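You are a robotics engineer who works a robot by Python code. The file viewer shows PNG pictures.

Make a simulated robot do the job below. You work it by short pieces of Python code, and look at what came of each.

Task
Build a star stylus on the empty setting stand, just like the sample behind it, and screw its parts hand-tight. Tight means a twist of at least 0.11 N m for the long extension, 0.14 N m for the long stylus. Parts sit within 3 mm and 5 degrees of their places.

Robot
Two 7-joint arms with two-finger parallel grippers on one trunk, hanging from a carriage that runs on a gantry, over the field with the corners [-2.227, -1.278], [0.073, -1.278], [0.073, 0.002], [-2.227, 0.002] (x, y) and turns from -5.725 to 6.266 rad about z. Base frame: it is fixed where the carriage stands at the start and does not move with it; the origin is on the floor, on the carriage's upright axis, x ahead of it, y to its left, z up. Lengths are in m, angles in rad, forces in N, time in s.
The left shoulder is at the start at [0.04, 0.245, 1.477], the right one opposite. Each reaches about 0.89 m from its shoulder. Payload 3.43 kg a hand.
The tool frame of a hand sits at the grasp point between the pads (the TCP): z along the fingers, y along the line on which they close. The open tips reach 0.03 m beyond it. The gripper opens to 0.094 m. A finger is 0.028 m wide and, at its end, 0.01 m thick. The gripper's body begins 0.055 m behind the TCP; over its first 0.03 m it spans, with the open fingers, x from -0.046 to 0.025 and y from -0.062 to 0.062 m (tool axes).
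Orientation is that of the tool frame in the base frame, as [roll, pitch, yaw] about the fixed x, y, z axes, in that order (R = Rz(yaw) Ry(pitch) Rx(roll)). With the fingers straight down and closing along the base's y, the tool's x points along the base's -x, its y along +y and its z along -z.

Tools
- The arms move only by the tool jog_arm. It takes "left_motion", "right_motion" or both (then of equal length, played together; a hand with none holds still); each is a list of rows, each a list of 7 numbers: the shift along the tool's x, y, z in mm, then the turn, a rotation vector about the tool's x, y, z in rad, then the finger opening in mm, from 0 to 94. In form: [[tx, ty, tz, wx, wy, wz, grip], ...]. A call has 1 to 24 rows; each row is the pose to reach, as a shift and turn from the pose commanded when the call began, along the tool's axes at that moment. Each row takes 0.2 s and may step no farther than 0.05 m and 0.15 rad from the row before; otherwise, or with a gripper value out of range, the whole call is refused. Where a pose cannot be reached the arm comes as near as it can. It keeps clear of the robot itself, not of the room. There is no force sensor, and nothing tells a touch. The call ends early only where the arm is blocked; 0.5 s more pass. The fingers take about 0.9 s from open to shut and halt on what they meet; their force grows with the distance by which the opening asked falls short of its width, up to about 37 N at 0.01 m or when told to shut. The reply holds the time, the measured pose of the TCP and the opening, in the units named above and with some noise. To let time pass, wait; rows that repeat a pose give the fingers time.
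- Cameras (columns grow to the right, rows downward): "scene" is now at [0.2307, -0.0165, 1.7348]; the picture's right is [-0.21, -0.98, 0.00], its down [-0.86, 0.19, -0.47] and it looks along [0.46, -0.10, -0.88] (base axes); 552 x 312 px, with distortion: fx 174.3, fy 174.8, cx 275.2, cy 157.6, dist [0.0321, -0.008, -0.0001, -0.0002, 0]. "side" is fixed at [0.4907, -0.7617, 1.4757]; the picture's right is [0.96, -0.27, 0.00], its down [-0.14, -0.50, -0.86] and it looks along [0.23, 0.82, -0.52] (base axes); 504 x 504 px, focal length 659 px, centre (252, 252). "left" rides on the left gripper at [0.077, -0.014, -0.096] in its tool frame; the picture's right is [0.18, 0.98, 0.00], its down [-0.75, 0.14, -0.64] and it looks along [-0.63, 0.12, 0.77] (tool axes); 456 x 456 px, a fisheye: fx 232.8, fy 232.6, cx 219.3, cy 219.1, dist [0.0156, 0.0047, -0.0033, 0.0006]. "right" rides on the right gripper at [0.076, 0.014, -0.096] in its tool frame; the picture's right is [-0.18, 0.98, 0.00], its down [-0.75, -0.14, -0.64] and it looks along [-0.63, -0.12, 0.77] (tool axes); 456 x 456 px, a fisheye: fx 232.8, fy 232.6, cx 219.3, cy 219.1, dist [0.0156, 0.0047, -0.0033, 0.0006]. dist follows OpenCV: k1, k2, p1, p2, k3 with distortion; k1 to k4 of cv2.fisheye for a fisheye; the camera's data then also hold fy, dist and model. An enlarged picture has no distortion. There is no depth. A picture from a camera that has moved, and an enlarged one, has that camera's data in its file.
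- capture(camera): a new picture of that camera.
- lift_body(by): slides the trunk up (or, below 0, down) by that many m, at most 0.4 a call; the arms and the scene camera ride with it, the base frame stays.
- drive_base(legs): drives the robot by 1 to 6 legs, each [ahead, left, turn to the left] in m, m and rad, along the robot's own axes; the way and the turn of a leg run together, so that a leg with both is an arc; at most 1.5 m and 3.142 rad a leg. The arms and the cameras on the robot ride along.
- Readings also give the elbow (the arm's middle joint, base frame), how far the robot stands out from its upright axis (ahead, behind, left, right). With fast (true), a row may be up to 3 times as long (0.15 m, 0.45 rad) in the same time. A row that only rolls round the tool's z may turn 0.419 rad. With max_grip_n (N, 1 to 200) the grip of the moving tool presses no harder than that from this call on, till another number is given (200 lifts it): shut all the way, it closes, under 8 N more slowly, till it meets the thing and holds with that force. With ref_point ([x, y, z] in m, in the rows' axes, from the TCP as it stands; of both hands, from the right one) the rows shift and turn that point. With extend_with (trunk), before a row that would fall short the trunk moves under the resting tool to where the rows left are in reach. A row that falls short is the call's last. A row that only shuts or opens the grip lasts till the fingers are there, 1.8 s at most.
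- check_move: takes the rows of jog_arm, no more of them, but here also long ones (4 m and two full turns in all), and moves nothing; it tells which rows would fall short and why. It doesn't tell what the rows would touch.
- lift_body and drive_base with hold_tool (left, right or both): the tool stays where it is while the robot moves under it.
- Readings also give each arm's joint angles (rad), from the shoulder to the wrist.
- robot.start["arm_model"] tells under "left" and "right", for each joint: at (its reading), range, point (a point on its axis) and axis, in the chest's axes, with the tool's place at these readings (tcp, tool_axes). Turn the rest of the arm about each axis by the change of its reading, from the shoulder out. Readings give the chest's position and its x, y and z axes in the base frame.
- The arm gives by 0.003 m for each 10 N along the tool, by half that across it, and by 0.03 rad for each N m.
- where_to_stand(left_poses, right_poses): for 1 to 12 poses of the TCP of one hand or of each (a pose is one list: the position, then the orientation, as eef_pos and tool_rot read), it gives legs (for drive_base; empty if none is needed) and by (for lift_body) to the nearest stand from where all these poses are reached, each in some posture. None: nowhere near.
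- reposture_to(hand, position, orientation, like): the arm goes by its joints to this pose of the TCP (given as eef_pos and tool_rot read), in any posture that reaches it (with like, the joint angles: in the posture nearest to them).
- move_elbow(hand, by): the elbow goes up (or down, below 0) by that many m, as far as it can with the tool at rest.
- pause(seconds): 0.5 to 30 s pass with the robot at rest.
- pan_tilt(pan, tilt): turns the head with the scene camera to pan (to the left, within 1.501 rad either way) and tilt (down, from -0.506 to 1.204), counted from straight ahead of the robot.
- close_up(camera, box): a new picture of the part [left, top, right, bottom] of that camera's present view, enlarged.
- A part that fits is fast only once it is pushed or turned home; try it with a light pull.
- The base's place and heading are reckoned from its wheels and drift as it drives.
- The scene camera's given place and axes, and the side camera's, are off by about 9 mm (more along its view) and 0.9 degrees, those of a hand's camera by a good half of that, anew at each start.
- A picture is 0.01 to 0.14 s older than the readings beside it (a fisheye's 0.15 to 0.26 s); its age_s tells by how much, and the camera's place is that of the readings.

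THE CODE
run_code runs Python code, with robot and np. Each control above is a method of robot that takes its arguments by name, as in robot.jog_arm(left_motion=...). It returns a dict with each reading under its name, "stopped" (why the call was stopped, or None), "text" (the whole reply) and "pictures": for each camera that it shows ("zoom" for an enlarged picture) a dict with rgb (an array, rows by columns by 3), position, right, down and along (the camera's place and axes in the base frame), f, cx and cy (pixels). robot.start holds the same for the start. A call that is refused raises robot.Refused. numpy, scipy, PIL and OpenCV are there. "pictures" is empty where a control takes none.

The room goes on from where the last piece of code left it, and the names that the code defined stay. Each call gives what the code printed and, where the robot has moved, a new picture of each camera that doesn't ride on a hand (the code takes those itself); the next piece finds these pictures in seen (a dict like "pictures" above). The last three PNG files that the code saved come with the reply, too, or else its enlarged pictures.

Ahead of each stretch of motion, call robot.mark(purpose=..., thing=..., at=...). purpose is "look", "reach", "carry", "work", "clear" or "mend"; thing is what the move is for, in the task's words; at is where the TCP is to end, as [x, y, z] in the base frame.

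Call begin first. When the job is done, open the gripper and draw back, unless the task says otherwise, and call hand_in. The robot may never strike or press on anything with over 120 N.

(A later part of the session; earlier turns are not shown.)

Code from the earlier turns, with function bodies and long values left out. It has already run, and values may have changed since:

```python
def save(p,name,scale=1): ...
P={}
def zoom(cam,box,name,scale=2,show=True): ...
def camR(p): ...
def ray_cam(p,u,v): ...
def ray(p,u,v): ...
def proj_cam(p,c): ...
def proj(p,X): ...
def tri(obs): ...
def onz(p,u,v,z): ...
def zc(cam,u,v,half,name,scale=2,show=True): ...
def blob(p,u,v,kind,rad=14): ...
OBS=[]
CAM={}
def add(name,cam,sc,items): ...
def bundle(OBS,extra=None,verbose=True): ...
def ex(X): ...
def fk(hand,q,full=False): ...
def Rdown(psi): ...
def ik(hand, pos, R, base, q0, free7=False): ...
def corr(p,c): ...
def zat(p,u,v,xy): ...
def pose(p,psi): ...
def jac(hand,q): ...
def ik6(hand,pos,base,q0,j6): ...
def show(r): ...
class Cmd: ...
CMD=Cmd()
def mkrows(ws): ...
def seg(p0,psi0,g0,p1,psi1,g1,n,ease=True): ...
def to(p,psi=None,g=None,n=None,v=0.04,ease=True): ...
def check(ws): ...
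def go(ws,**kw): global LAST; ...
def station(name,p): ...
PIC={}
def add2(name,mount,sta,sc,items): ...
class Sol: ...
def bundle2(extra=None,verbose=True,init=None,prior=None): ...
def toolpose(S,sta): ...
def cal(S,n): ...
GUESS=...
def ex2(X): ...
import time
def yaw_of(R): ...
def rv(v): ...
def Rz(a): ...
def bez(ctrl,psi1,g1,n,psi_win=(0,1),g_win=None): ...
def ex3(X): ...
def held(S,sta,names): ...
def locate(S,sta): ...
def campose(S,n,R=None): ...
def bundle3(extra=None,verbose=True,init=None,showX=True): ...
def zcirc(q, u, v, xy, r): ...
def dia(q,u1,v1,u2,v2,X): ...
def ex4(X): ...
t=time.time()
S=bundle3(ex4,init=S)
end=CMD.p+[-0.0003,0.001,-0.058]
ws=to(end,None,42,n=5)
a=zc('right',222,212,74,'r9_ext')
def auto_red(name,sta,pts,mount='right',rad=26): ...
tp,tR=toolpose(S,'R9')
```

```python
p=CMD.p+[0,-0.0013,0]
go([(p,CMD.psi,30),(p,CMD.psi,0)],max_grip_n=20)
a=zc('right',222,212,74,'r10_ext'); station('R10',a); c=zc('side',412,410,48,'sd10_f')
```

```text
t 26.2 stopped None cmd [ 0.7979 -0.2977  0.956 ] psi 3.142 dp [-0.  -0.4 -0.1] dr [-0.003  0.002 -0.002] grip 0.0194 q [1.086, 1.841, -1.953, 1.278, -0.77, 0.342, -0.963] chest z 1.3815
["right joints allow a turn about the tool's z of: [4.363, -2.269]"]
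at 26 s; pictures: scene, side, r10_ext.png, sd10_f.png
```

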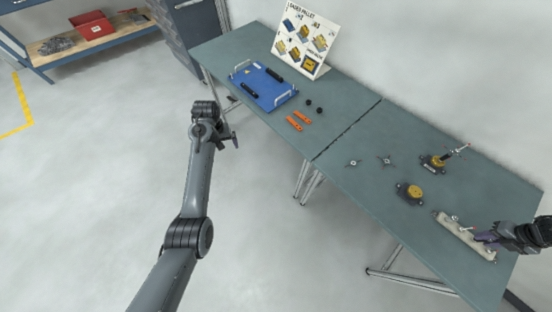

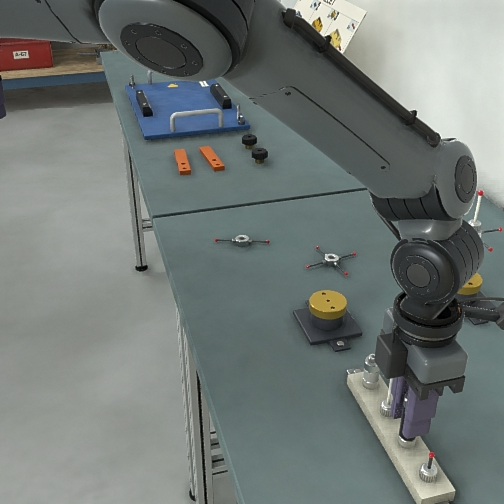

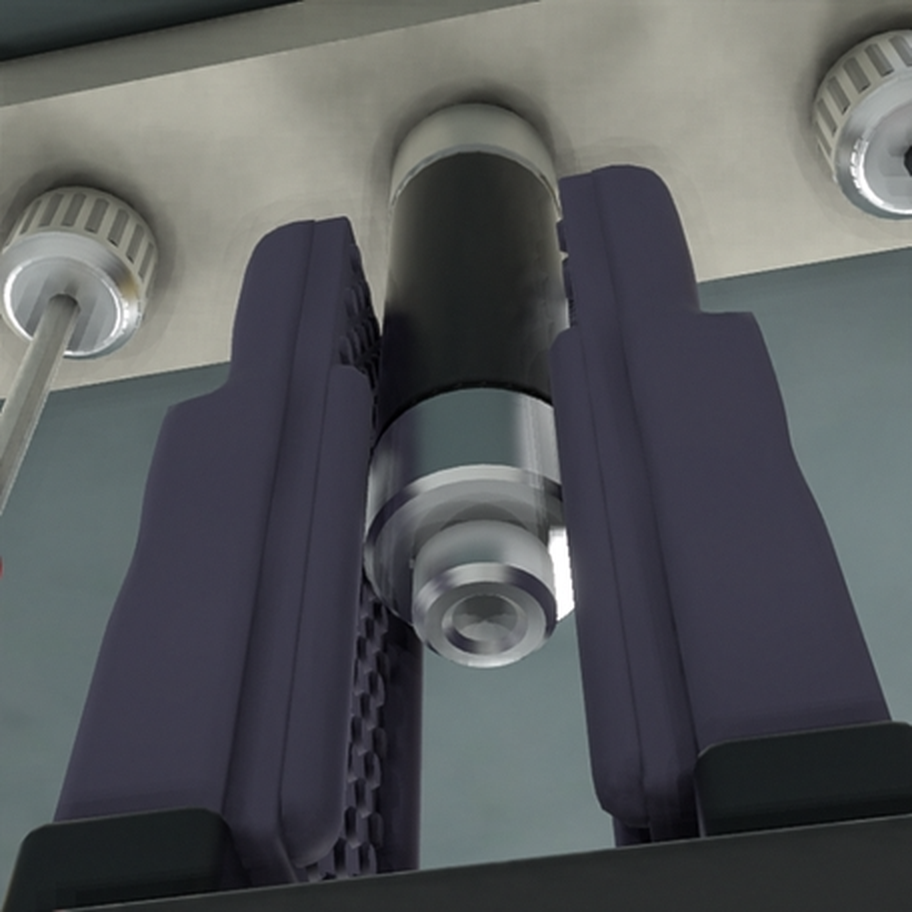

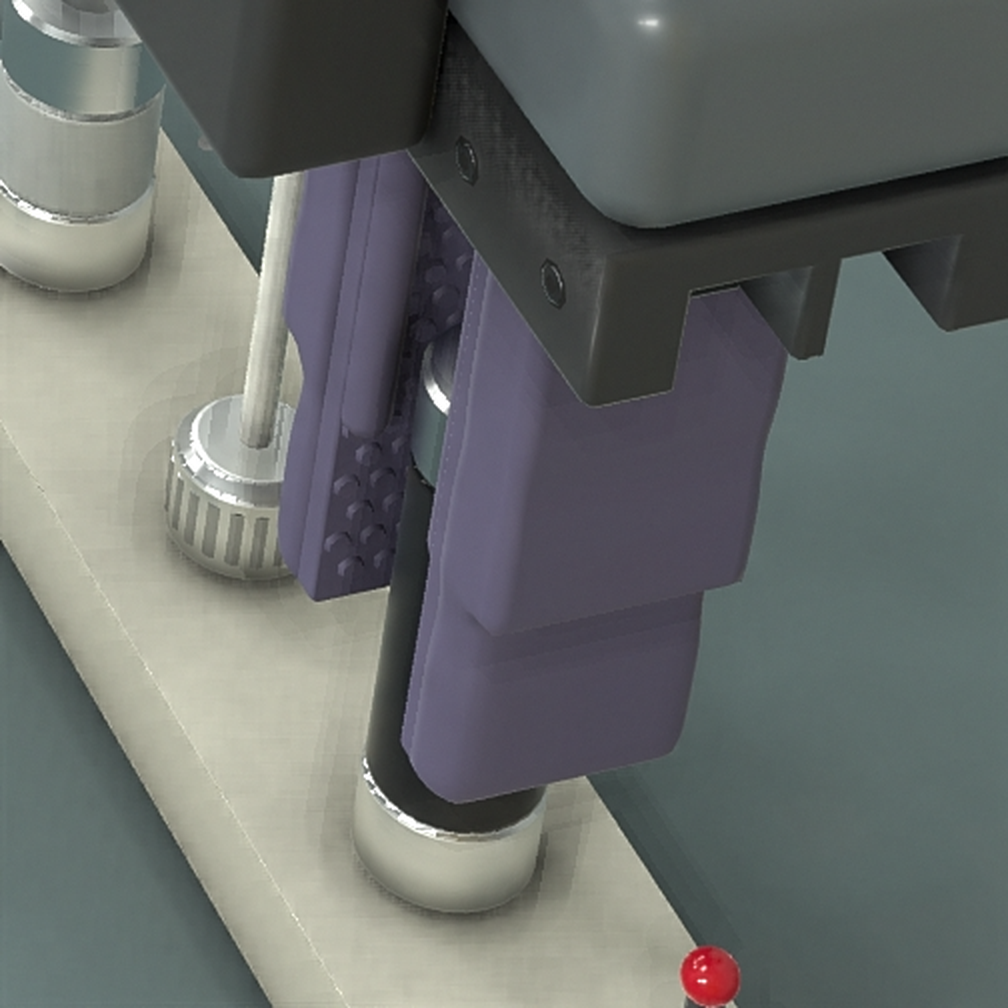

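```python
robot.mark(purpose='carry',thing='long extension',at=[float(S.X['hC'][0]),float(S.X['hC'][1]),0.995])
p=CMD.p.copy()
go([(p+[0,0,dz],CMD.psi,0) for dz in (0.003,0.010,0.022,0.038,0.050)])
a=zc('right',222,200,74,'r11_ext'); station('R11',a); c=zc('side',412,405,48,'sd11_f')
```

```text
t 27.7 stopped None cmd [ 0.7979 -0.2977  1.006 ] psi 3.142 dp [-1.4 -2.5  2.2] dr [-0.003  0.002 -0.002] grip 0.0194 q [1.052, 1.946, -1.759, 1.349, -0.942, 0.318, -1.03] chest z 1.3787
["right joints allow a turn about the tool's z of: [4.363, -3.142]"]
at 28 s; pictures: scene, side, r11_ext.png, sd11_f.png
```

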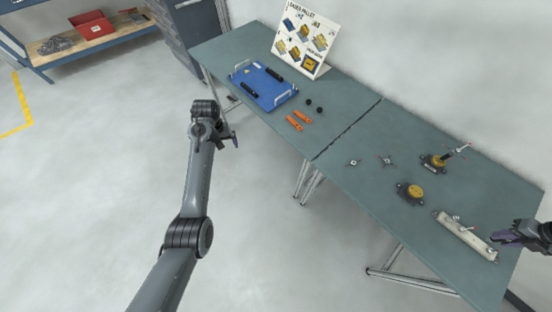

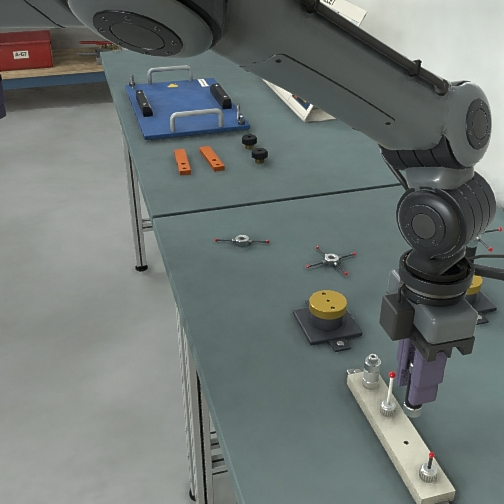

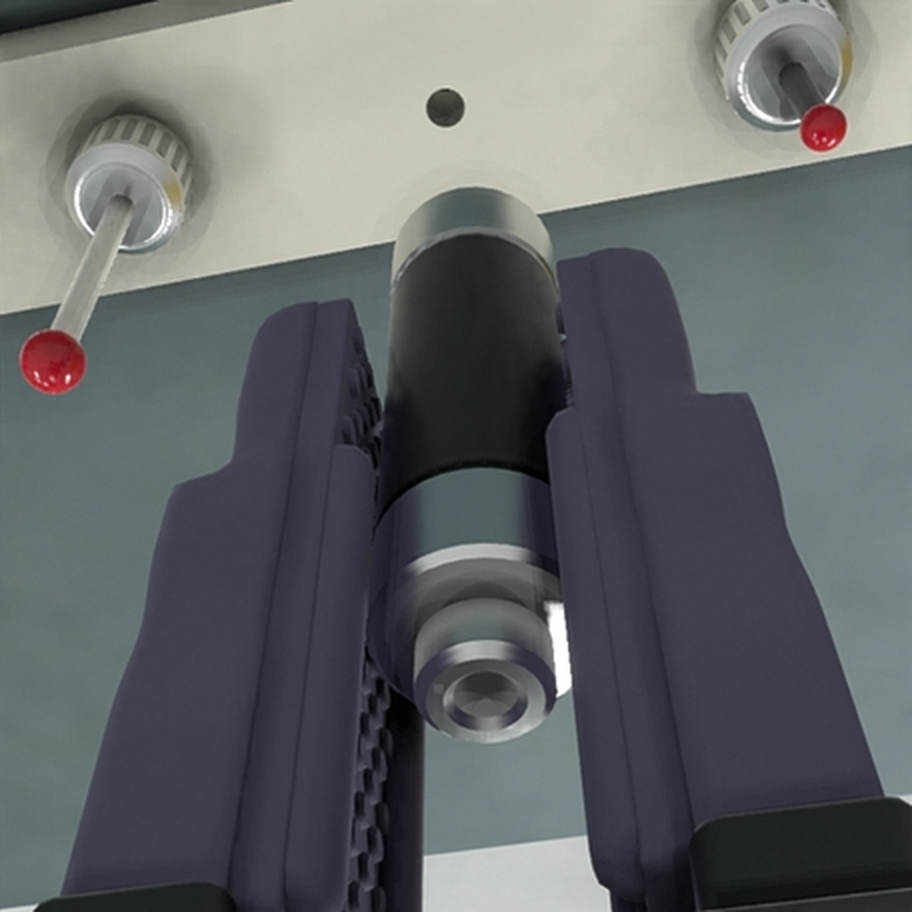

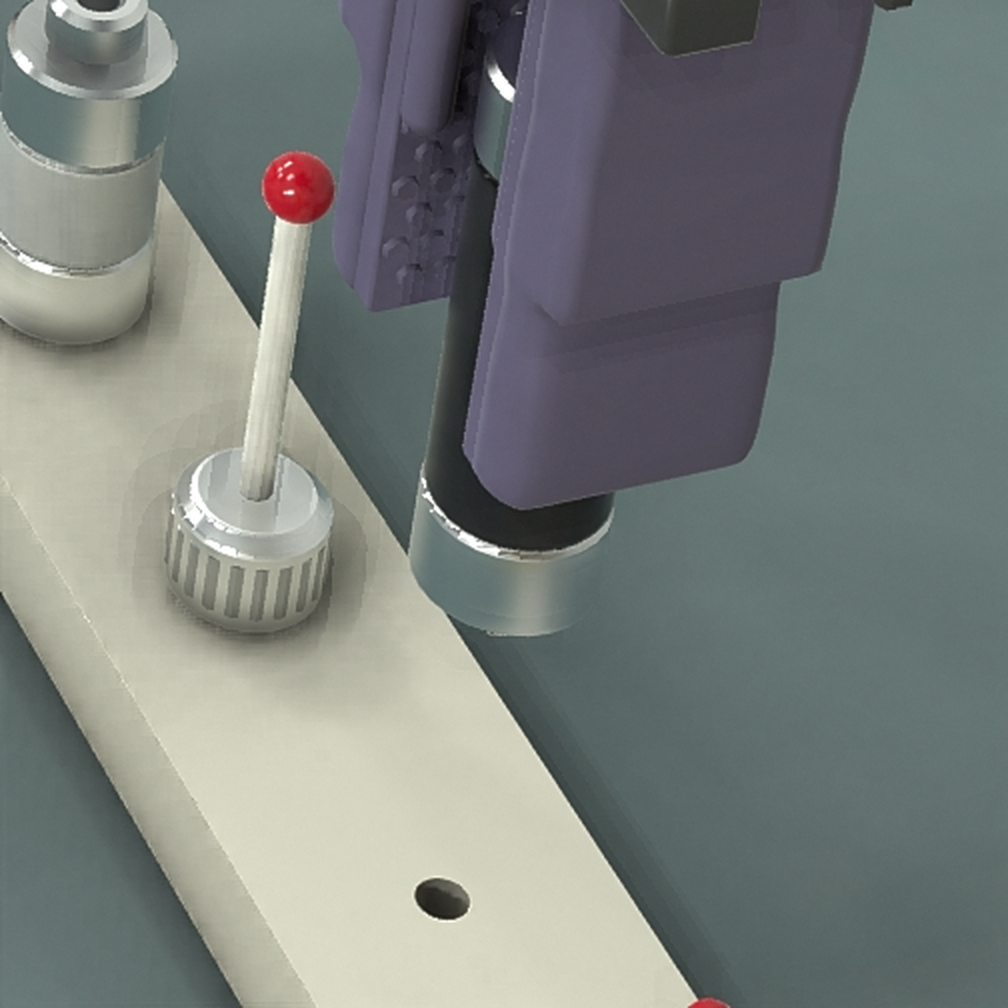

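```python
H=S.X['hC']; end=np.array([H[0]+0.0006,H[1]+0.0012,0.9965])
ws=bez([CMD.p+[-0.01,-0.01,0.085],[H[0]-0.01,H[1]-0.03,1.085],end],5.35,0,17,psi_win=(0.0,0.9)); ws[-1]=(end+[0,0,0.0004],5.35,0); ws.append((end,5.35,0))
for w in ws: print(w[0],'bottom %.3f'%(w[0][2]-0.068),round(w[1],2))
r=check(ws)
```

```text
[ 0.7968 -0.2979  1.015 ] bottom 0.947 3.29
[ 0.7954 -0.2949  1.0269] bottom 0.959 3.43
[ 0.7938 -0.2864  1.0394] bottom 0.971 3.57
[ 0.7924 -0.2723  1.0502] bottom 0.982 3.72
[ 0.7913 -0.2542  1.0581] bottom 0.990 3.86
[ 0.7905 -0.2335  1.0633] bottom 0.995 4.01
[ 0.79   -0.2111  1.066 ] bottom 0.998 4.15
[ 0.7897 -0.1879  1.0663] bottom 0.998 4.3
[ 0.7897 -0.1646  1.0644] bottom 0.996 4.44
[ 0.79   -0.1417  1.0604] bottom 0.992 4.58
[ 0.7905 -0.12    1.0545] bottom 0.986 4.73
[ 0.7913 -0.1002  1.0466] bottom 0.979 4.87
[ 0.7923 -0.0828  1.0371] bottom 0.969 5.02
[ 0.7935 -0.0687  1.0263] bottom 0.958 5.16
[ 0.7948 -0.0583  1.0151] bottom 0.947 5.31
[ 0.796  -0.0516  1.0047] bottom 0.937 5.35
[ 0.797  -0.048   0.9969] bottom 0.929 5.35
[ 0.797  -0.048   0.9965] bottom 0.929 5.35
every row is in reach
at 28 s; pictures: scene, side
```

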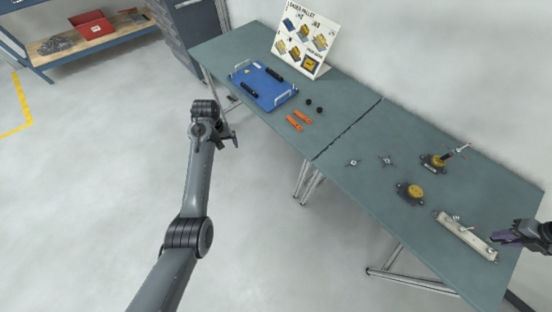

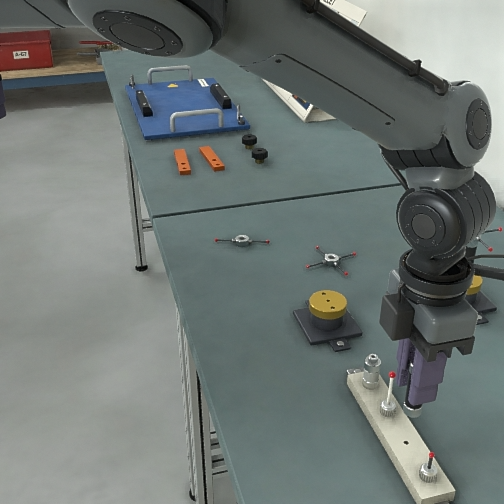

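```python
add2('r11_ext','right','R11',2,[('T_ext',487,700.5)])
ws[-2]=(end+[0,0,0.0012],5.35,0); ws[-1]=(end+[0,0,0.0008],5.35,0)
go(ws)
a=zc('right',222,160,62,'r12_ext'); station('R12',a); c=zc('side',327,290,42,'sd12_f')
P['R12']=robot.capture(camera='right')['pictures']['right']; save(P['R12'],'R12.png',2)
```

```text
t 31.4 stopped None cmd [ 0.797  -0.048   0.9973] psi 5.350 dp [ 0.4  0.4 -0.4] dr [ 0.003 -0.001 -0.002] grip 0.0194 q [0.695, 1.595, -1.103, 1.478, -1.162, 0.056, -2.826] chest z 1.3814
["right joints allow a turn about the tool's z of: [5.76, -0.175]"]
at 31 s; pictures: scene, side, r12_ext.png, sd12_f.png, R12.png
```

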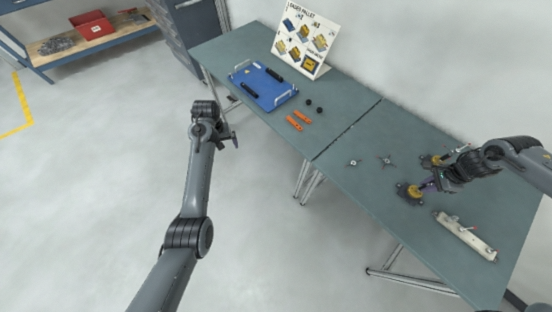

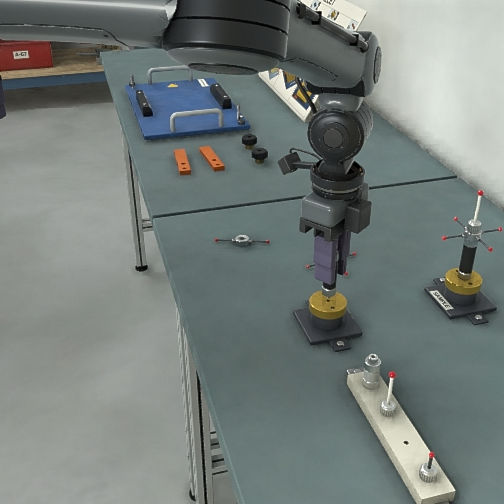

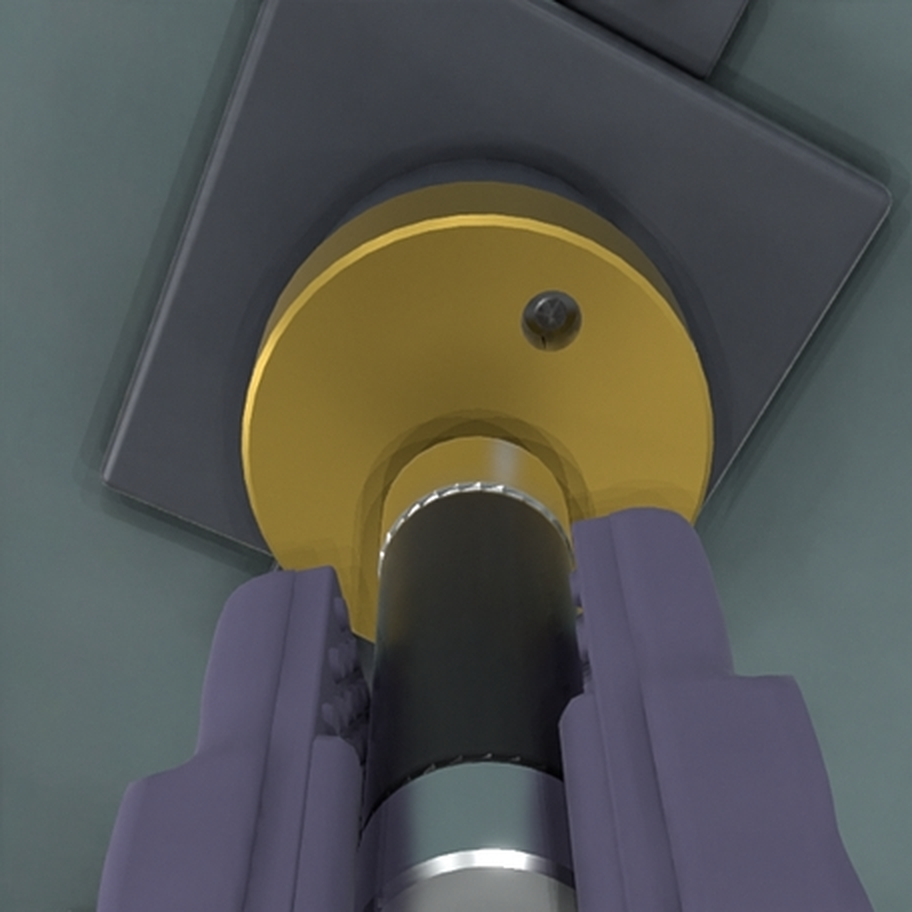

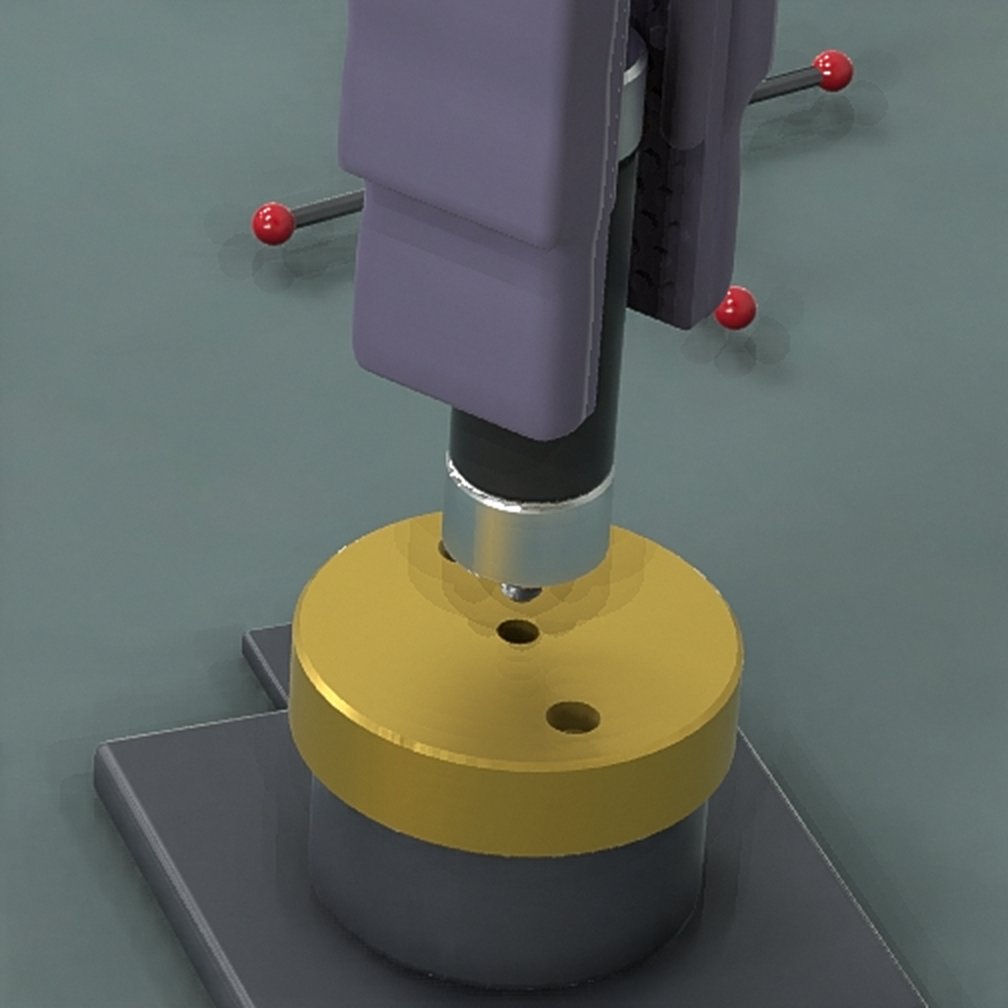

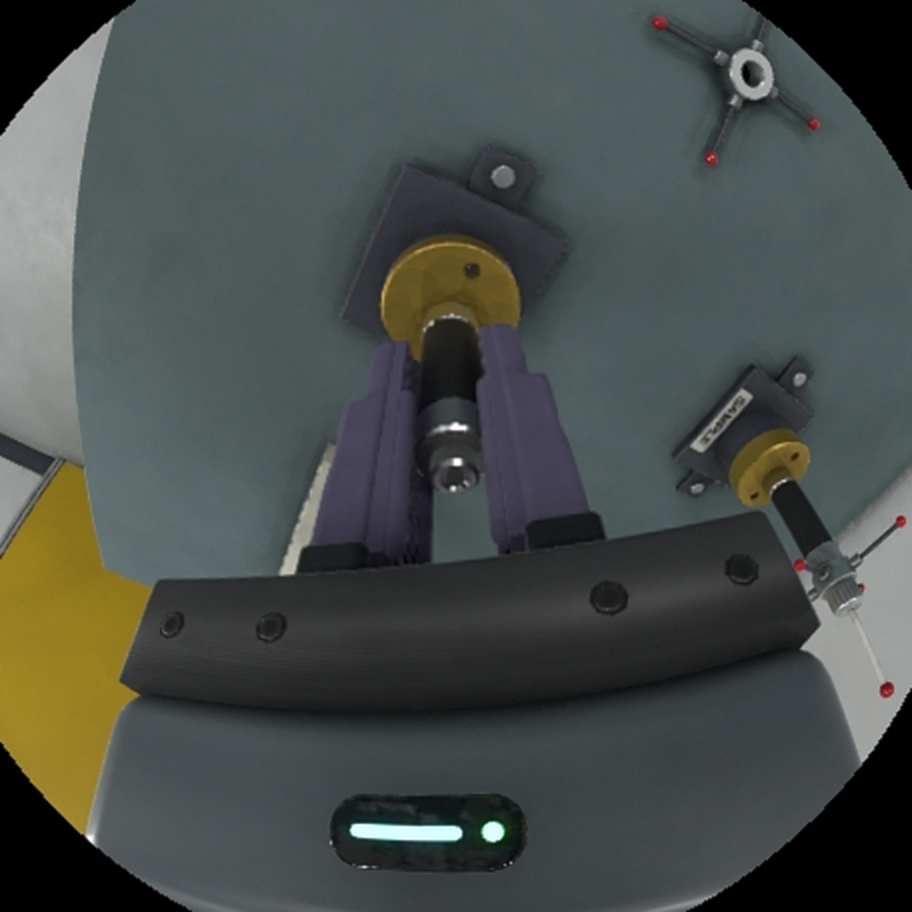

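```python
add2('r12_ext','right','R12',2,[('hA',552,320.5)])
b=zc('right',365,48,46,'r12_star',show=False); auto_red('r12_star','R12',['sXm','sYm','sXp'],rad=22)
b=zc('right',415,300,40,'r12_s',show=False)
b=zc('right',250,100,40,'r12_b')
locate(S,'R12')
tp,tR=toolpose(S,'R12'); print('tool',tp,yaw_of(tR),tR[:,2],'cmd',CMD.p)
def lateral(q,uvL,uvR,z,sc=2):
    # plane holding a cylinder's axis from its two silhouette points: returns the mid ray
    o,a=ray(q,uvL[0]/sc,uvL[1]/sc); _,b=ray(q,uvR[0]/sc,uvR[1]/sc)
    na=np.cross(a,[0,0,1]); nb=np.cross(b,[0,0,1]); n=na/np.linalg.norm(na)+nb/np.linalg.norm(nb); n/=np.linalg.norm(n)
    return n[:2],n[:2]@o[:2]
qh=cal(S,'r12_ext'); PIC['sd12_f']=('side','R12'); qs=cal(S,'sd12_f')
n1,d1=lateral(qh,(378,560),(577,560),0); n1p,d1p=lateral(qh,(242,430),(713.5,420),0)
n2,d2=lateral(qs,(442,525),(610,535),0); n2p,d2p=lateral(qs,(290,680),(742,690),0)
print('ext axis',np.linalg.solve([n1,n2],[d1,d2]),'plate axis',np.linalg.solve([n1p,n2p],[d1p,d2p]),S.X['hC'])
print('stud tip z',zat(qs,521.5/2,594/2,S.X['hC'][:2]),'ext bottom z',zcirc(qs,523/2,586/2,S.X['hC'][:2],0.01))
```

```text
r12_star sXm pred [ 62.2 219.2] found [ 59.9 218.8   9. ]
r12_star sYm pred [ 72.6 380.9] found [ 71.3 379.3   6.3]
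r12_star sXp pred [219.4 298.3] found [215.9 297.5   7.9]
locate R12 [-0.0002 -0.0011  0.0031  0.0003  0.0001  0.0005] max res 4.5
tool [ 0.796  -0.0501  1.0009] -0.9344861708078852 [ 0.0003  0.0033 -1.    ] cmd [ 0.797  -0.048   0.9973]
ext axis [ 0.7962 -0.0499] plate axis [ 0.7964 -0.0495] [ 0.7964 -0.0492  0.9254]
stud tip z 0.9310260420913866 ext bottom z 0.93924858628908
at 31 s; pictures: r12_b.png
```

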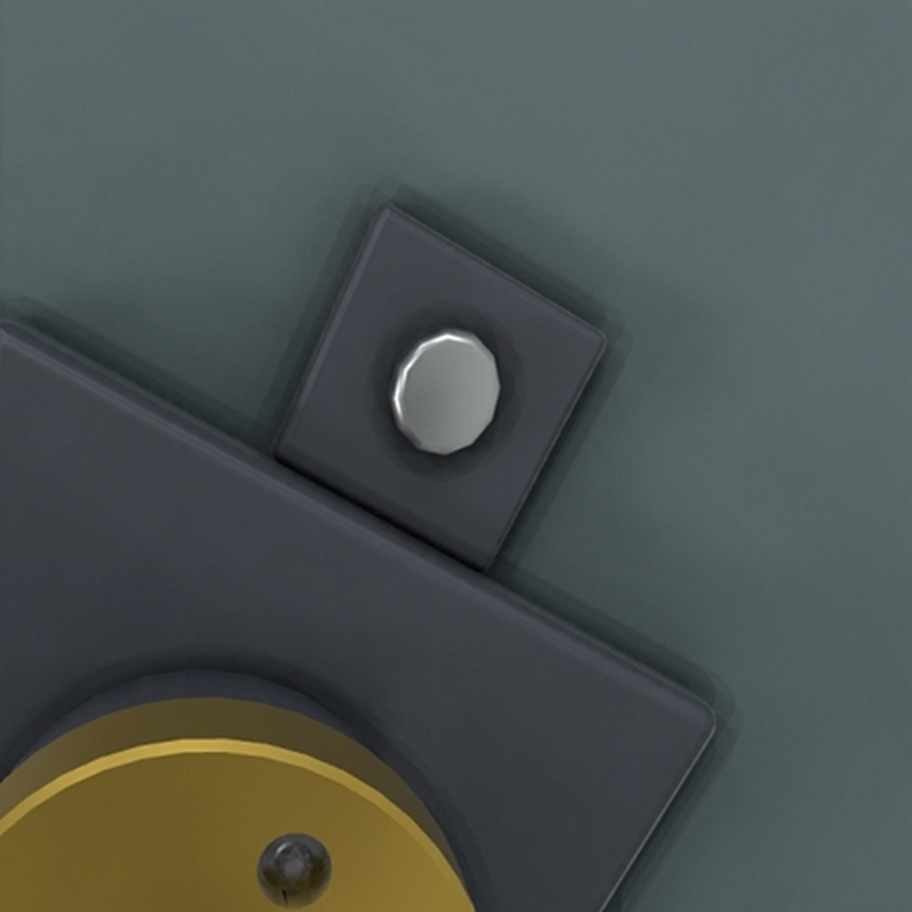

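```python
p=CMD.p+[0.0002,0.0003,0]
go([(p+[0,0,-dz],CMD.psi,0) for dz in (0.002,0.0042,0.005)])
a=zc('right',222,160,62,'r13_ext'); station('R13',a); c=zc('side',327,290,42,'sd13_f')
```

```text
t 32.1 stopped None cmd [ 0.7972 -0.0477  0.9923] psi 5.350 dp [0.8 0.3 0.3] dr [ 0.005  0.    -0.002] grip 0.0194 q [0.689, 1.587, -1.108, 1.473, -1.15, 0.054, -2.824] chest z 1.3814
["right joints allow a turn about the tool's z of: [5.76, -0.175]"]
at 32 s; pictures: scene, side, r13_ext.png, sd13_f.png
```

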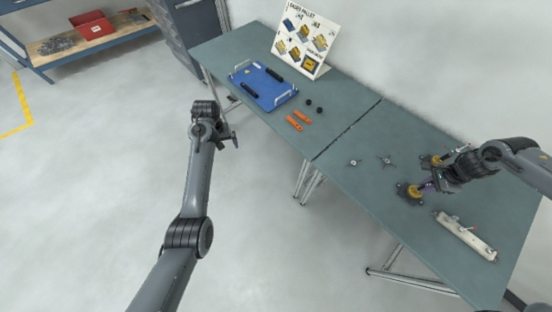

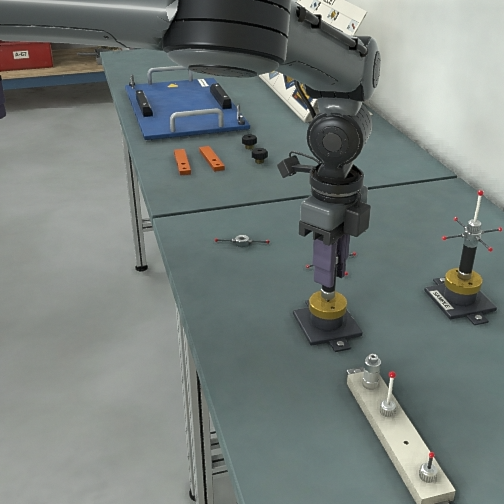

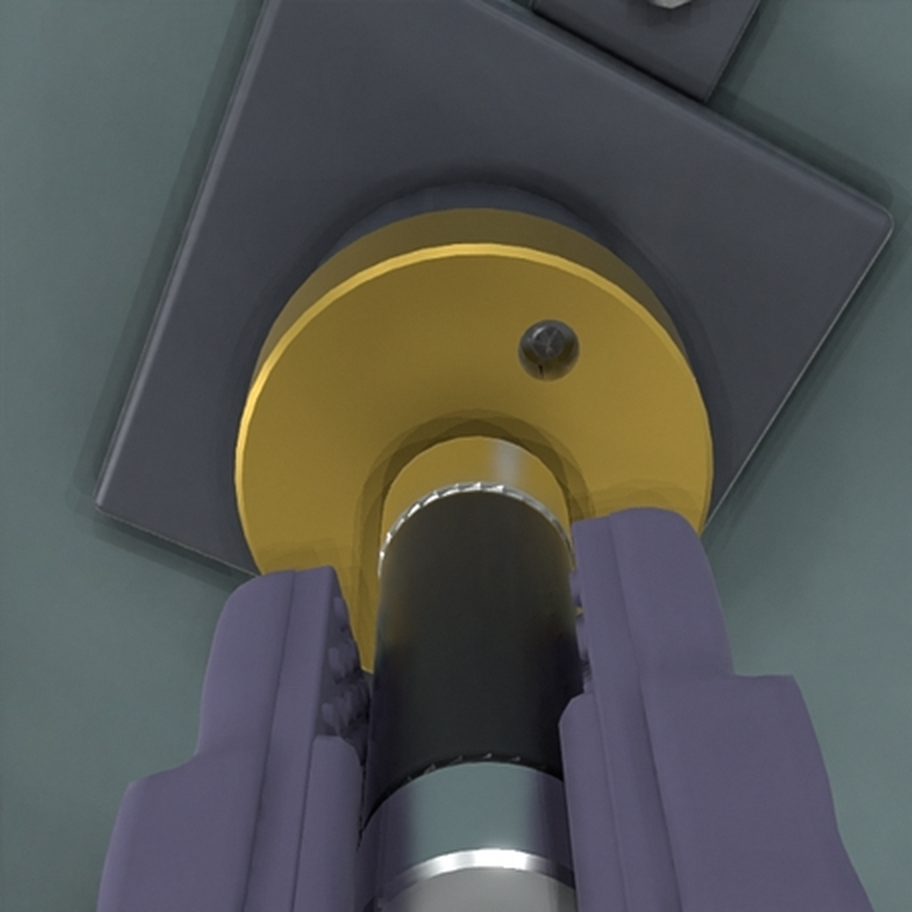

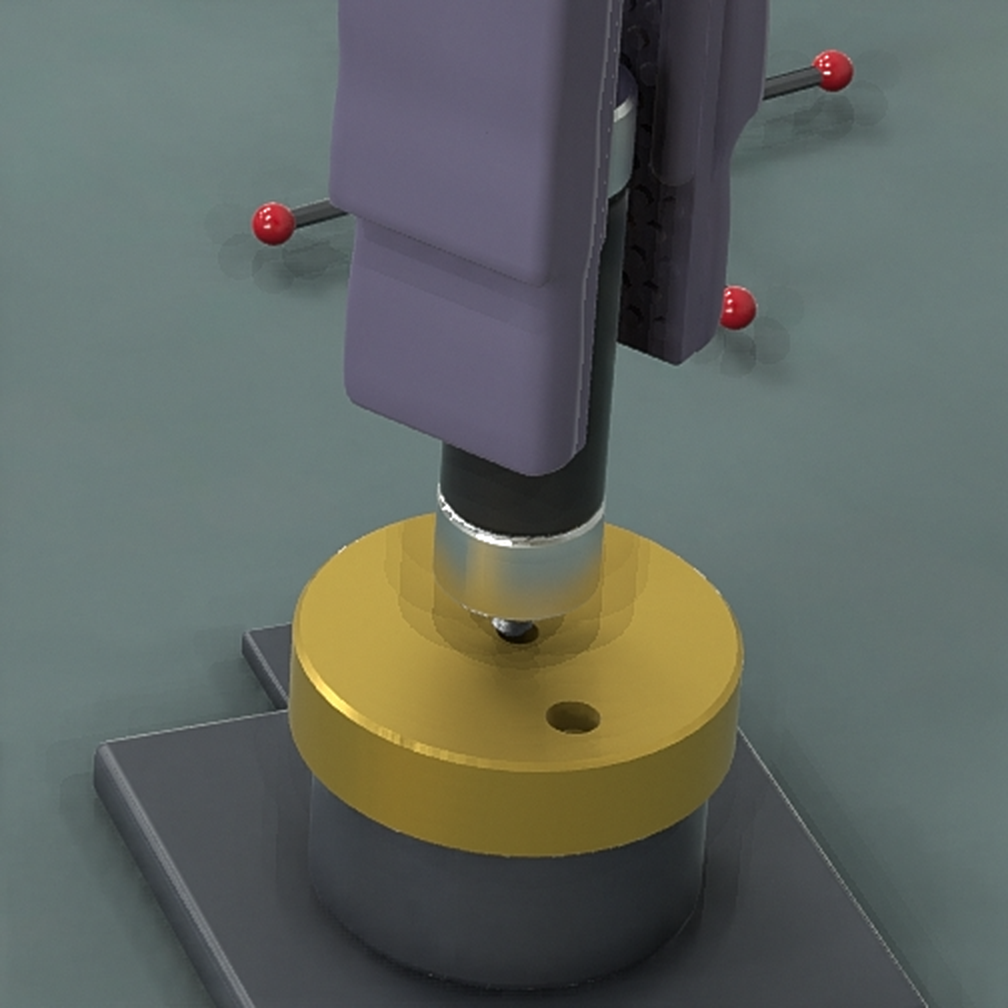

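```python
add2('r13_ext','right','R13',2,[('hA',549.5,350.5)])
S.S['R13']=S.S['R12'].copy(); locate(S,'R13')
qh=cal(S,'r13_ext'); PIC['sd13_f']=('side','R13'); qs=cal(S,'sd13_f')
n1,d1=lateral(qh,(378,560),(577,560),0); n1p,d1p=lateral(qh,(235,462),(713.5,450),0)
n2,d2=lateral(qs,(434,556),(602.5,566),0); n2p,d2p=lateral(qs,(290,680),(742,690),0)
a=np.linalg.solve([n1,n2],[d1,d2]); b=np.linalg.solve([n1p,n2p],[d1p,d2p]); print('ext axis',a,'plate axis',b,(a-b)*1000)
print('stud tip z',zat(qs,513/2,629/2,a),'ext bottom z',zcirc(qs,516/2,619/2,a,0.01))
```

```text
locate R13 [ 0.0008 -0.0029  0.0005 -0.0002 -0.0002 -0.    ] max res 4.1
ext axis [ 0.7961 -0.0486] plate axis [ 0.7964 -0.0495] [-0.3265  0.8982]
stud tip z 0.9255060278008158 ext bottom z 0.9341083463054525
at 32 s; pictures: none, as the robot has not moved
```

```python
p=CMD.p+[0.0003,-0.0008,0]
go([(p+[0,0,-dz],CMD.psi,0) for dz in (0.0,0.001,0.0025,0.0035)])
a=zc('right',222,160,62,'r14_ext'); station('R14',a); c=zc('side',327,290,42,'sd14_f')
```

```text
t 33.3 stopped None cmd [ 0.7975 -0.0485  0.9888] psi 5.350 dp [ 0.7  1.7 -0.3] dr [ 0.003 -0.001 -0.002] grip 0.0194 q [0.684, 1.583, -1.112, 1.466, -1.141, 0.052, -2.826] chest z 1.3813
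["right joints allow a turn about the tool's z of: [5.76, -0.175]"]
at 33 s; pictures: scene, side, r14_ext.png, sd14_f.png
```

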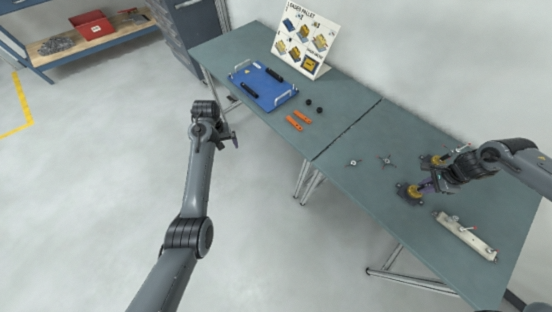

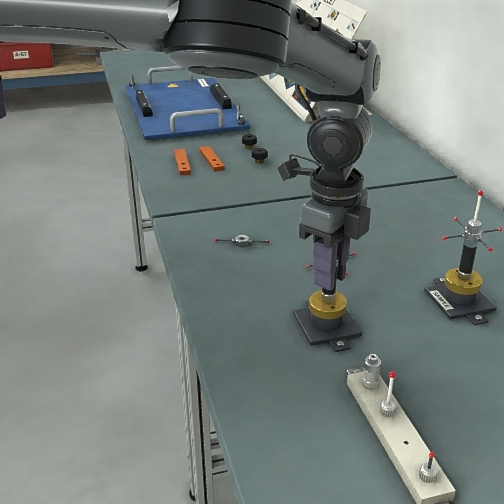

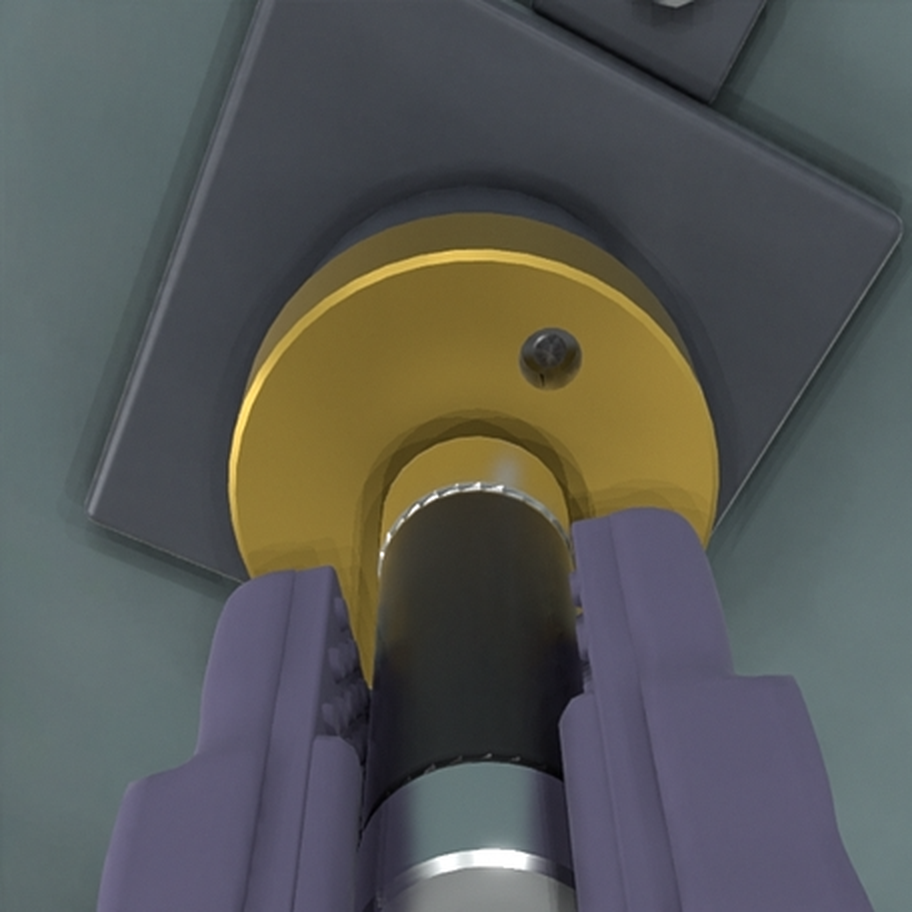

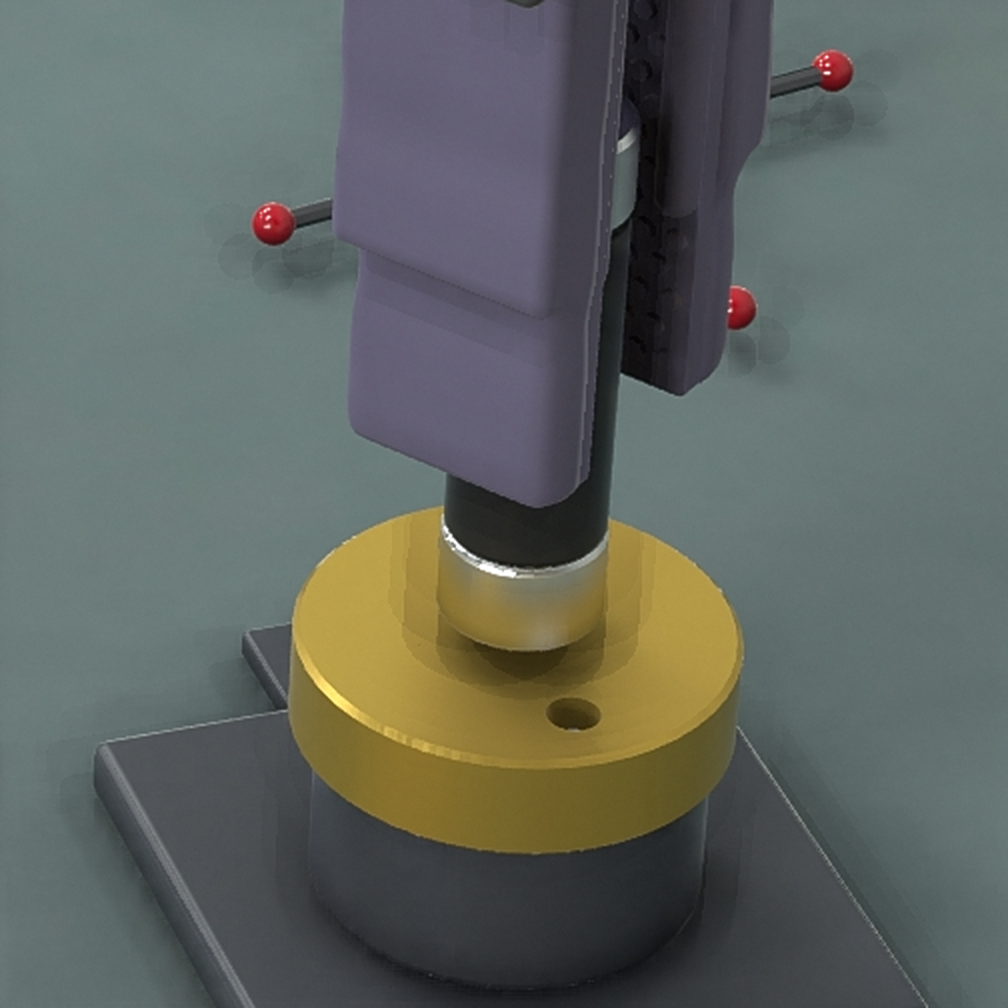

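```python
robot.mark(purpose='work',thing='long extension',at=[float(H[0]),float(H[1]),0.987])
def stroke(psi1,dz=0.0,pre=0.0,g=0,step=0.40):
    n=int(np.ceil(abs(psi1-CMD.psi)/step)); p=CMD.p+[0,0,-pre]
    ws=[(p,CMD.psi,g)] if pre else []
    return ws+[(p+[0,0,-dz*i/n],CMD.psi+(psi1-CMD.psi)*i/n,g) for i in range(1,n+1)]
try: go(stroke(-0.22,dz=0.001,pre=0.0015),max_grip_n=15)
except robot.Refused as e:
    print('refused',e); go(stroke(-0.22,dz=0,pre=0.002),max_grip_n=15)
a=zc('right',222,180,75,'r15_ext'); station('R15',a); c=zc('side',327,290,42,'sd15_f')
```

```text
t 36.8 stopped None cmd [ 0.7975 -0.0485  0.9863] psi -0.220 dp [ 0.6 -0.2  0.9] dr [ 0.003 -0.004 -0.002] grip 0.0194 q [0.572, 1.583, -1.007, 1.47, -1.134, 0.051, 2.744] chest z 1.3814
["right joints allow a turn about the tool's z of: [0.175, -5.585]"]
at 37 s; pictures: scene, side, r15_ext.png, sd15_f.png
```

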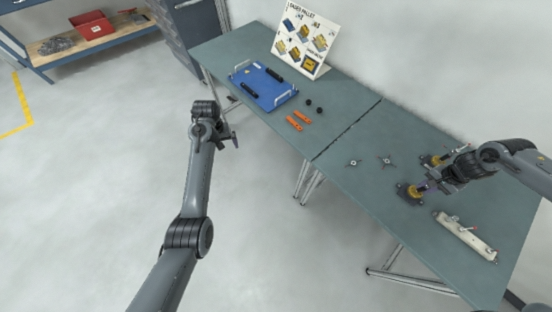

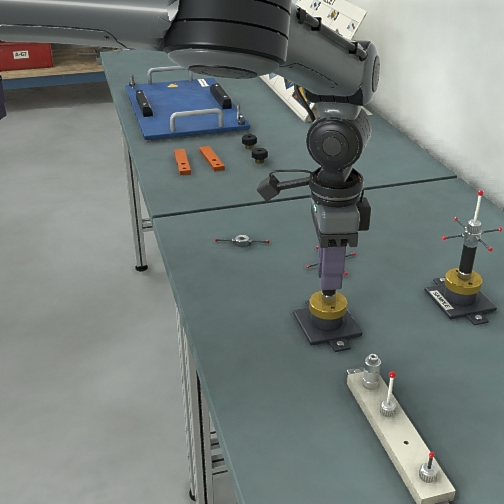

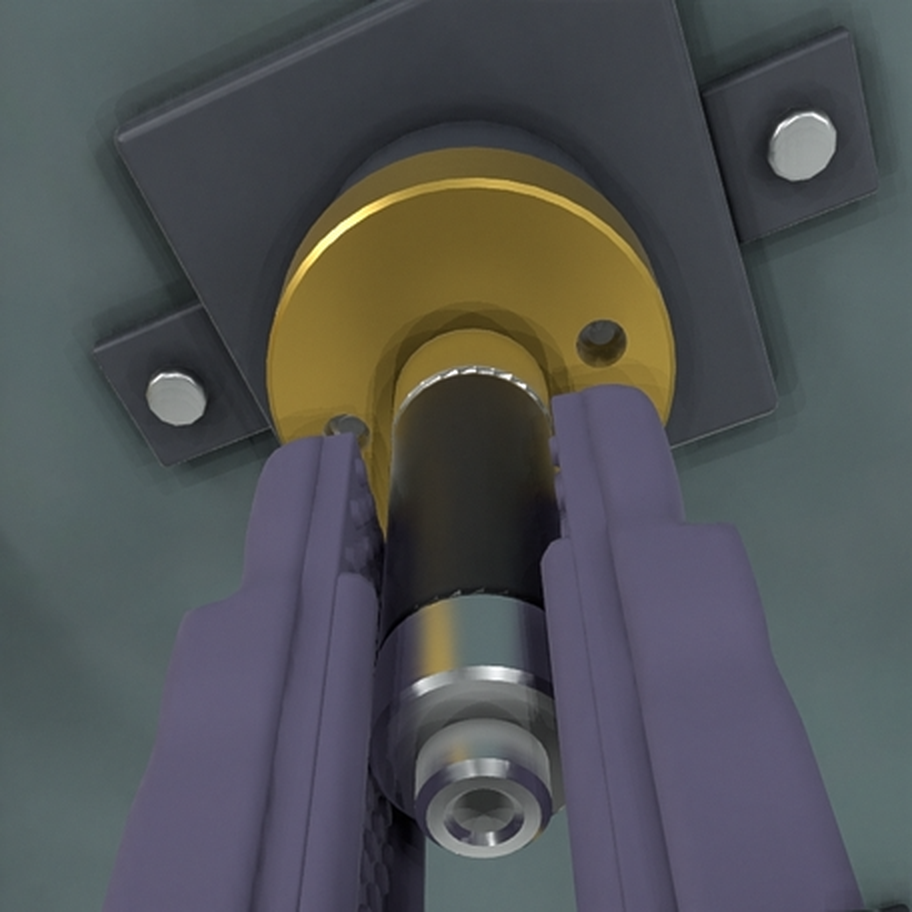

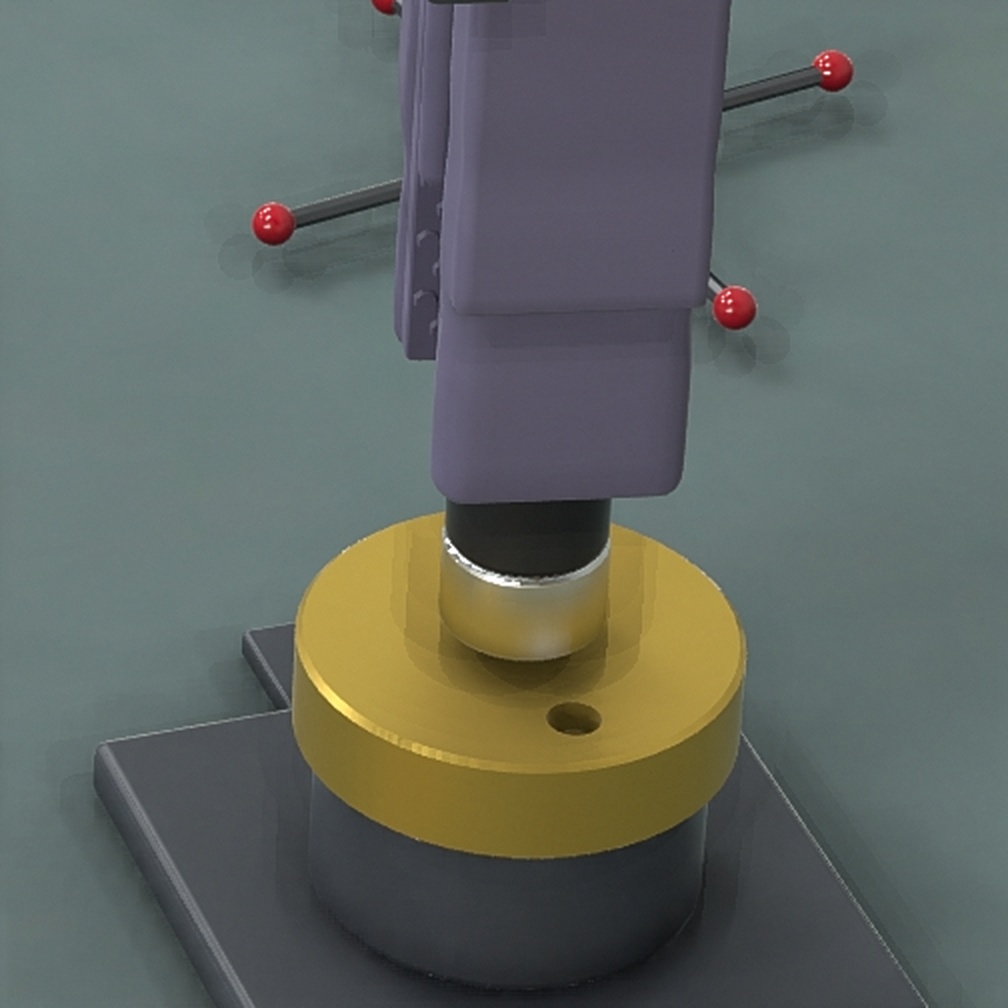

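```python
PIC['sd15_f']=('side','R15'); qs=cal(S,'sd15_f'); Hxy=S.X['hC'][:2]
print('bottom',zcirc(qs,521/2,660/2,Hxy,0.01),'plate',zat(qs,573.5/2,718.5/2,S.X['hB'][:2]))
def back(psi1=5.35,g=28,dz=0.0,dxy=(0,0)):
    p=CMD.p+[dxy[0],dxy[1],dz]; n=int(np.ceil(abs(psi1-CMD.psi)/0.41))
    return [(CMD.p.copy(),CMD.psi,g)]+[(CMD.p+(p-CMD.p)*i/n,CMD.psi+(psi1-CMD.psi)*i/n,g) for i in range(1,n+1)]
go(back(dz=0.001))
a=zc('right',222,200,74,'r16_ext'); station('R16',a); c=zc('side',327,290,42,'sd16_f')
```

```text
bottom 0.9285502183951478 plate 0.9253308885564979
t 41.2 stopped None cmd [ 0.7975 -0.0485  0.9873] psi 5.350 dp [ 1.1 -0.5  0.1] dr [-0.002 -0.004 -0.002] grip 0.0282 q [0.454, 1.585, -0.888, 1.47, -1.138, 0.049, -2.824] chest z 1.3814
["right joints allow a turn about the tool's z of: [5.76, -0.175]"]
at 41 s; pictures: scene, side, r16_ext.png, sd16_f.png
```

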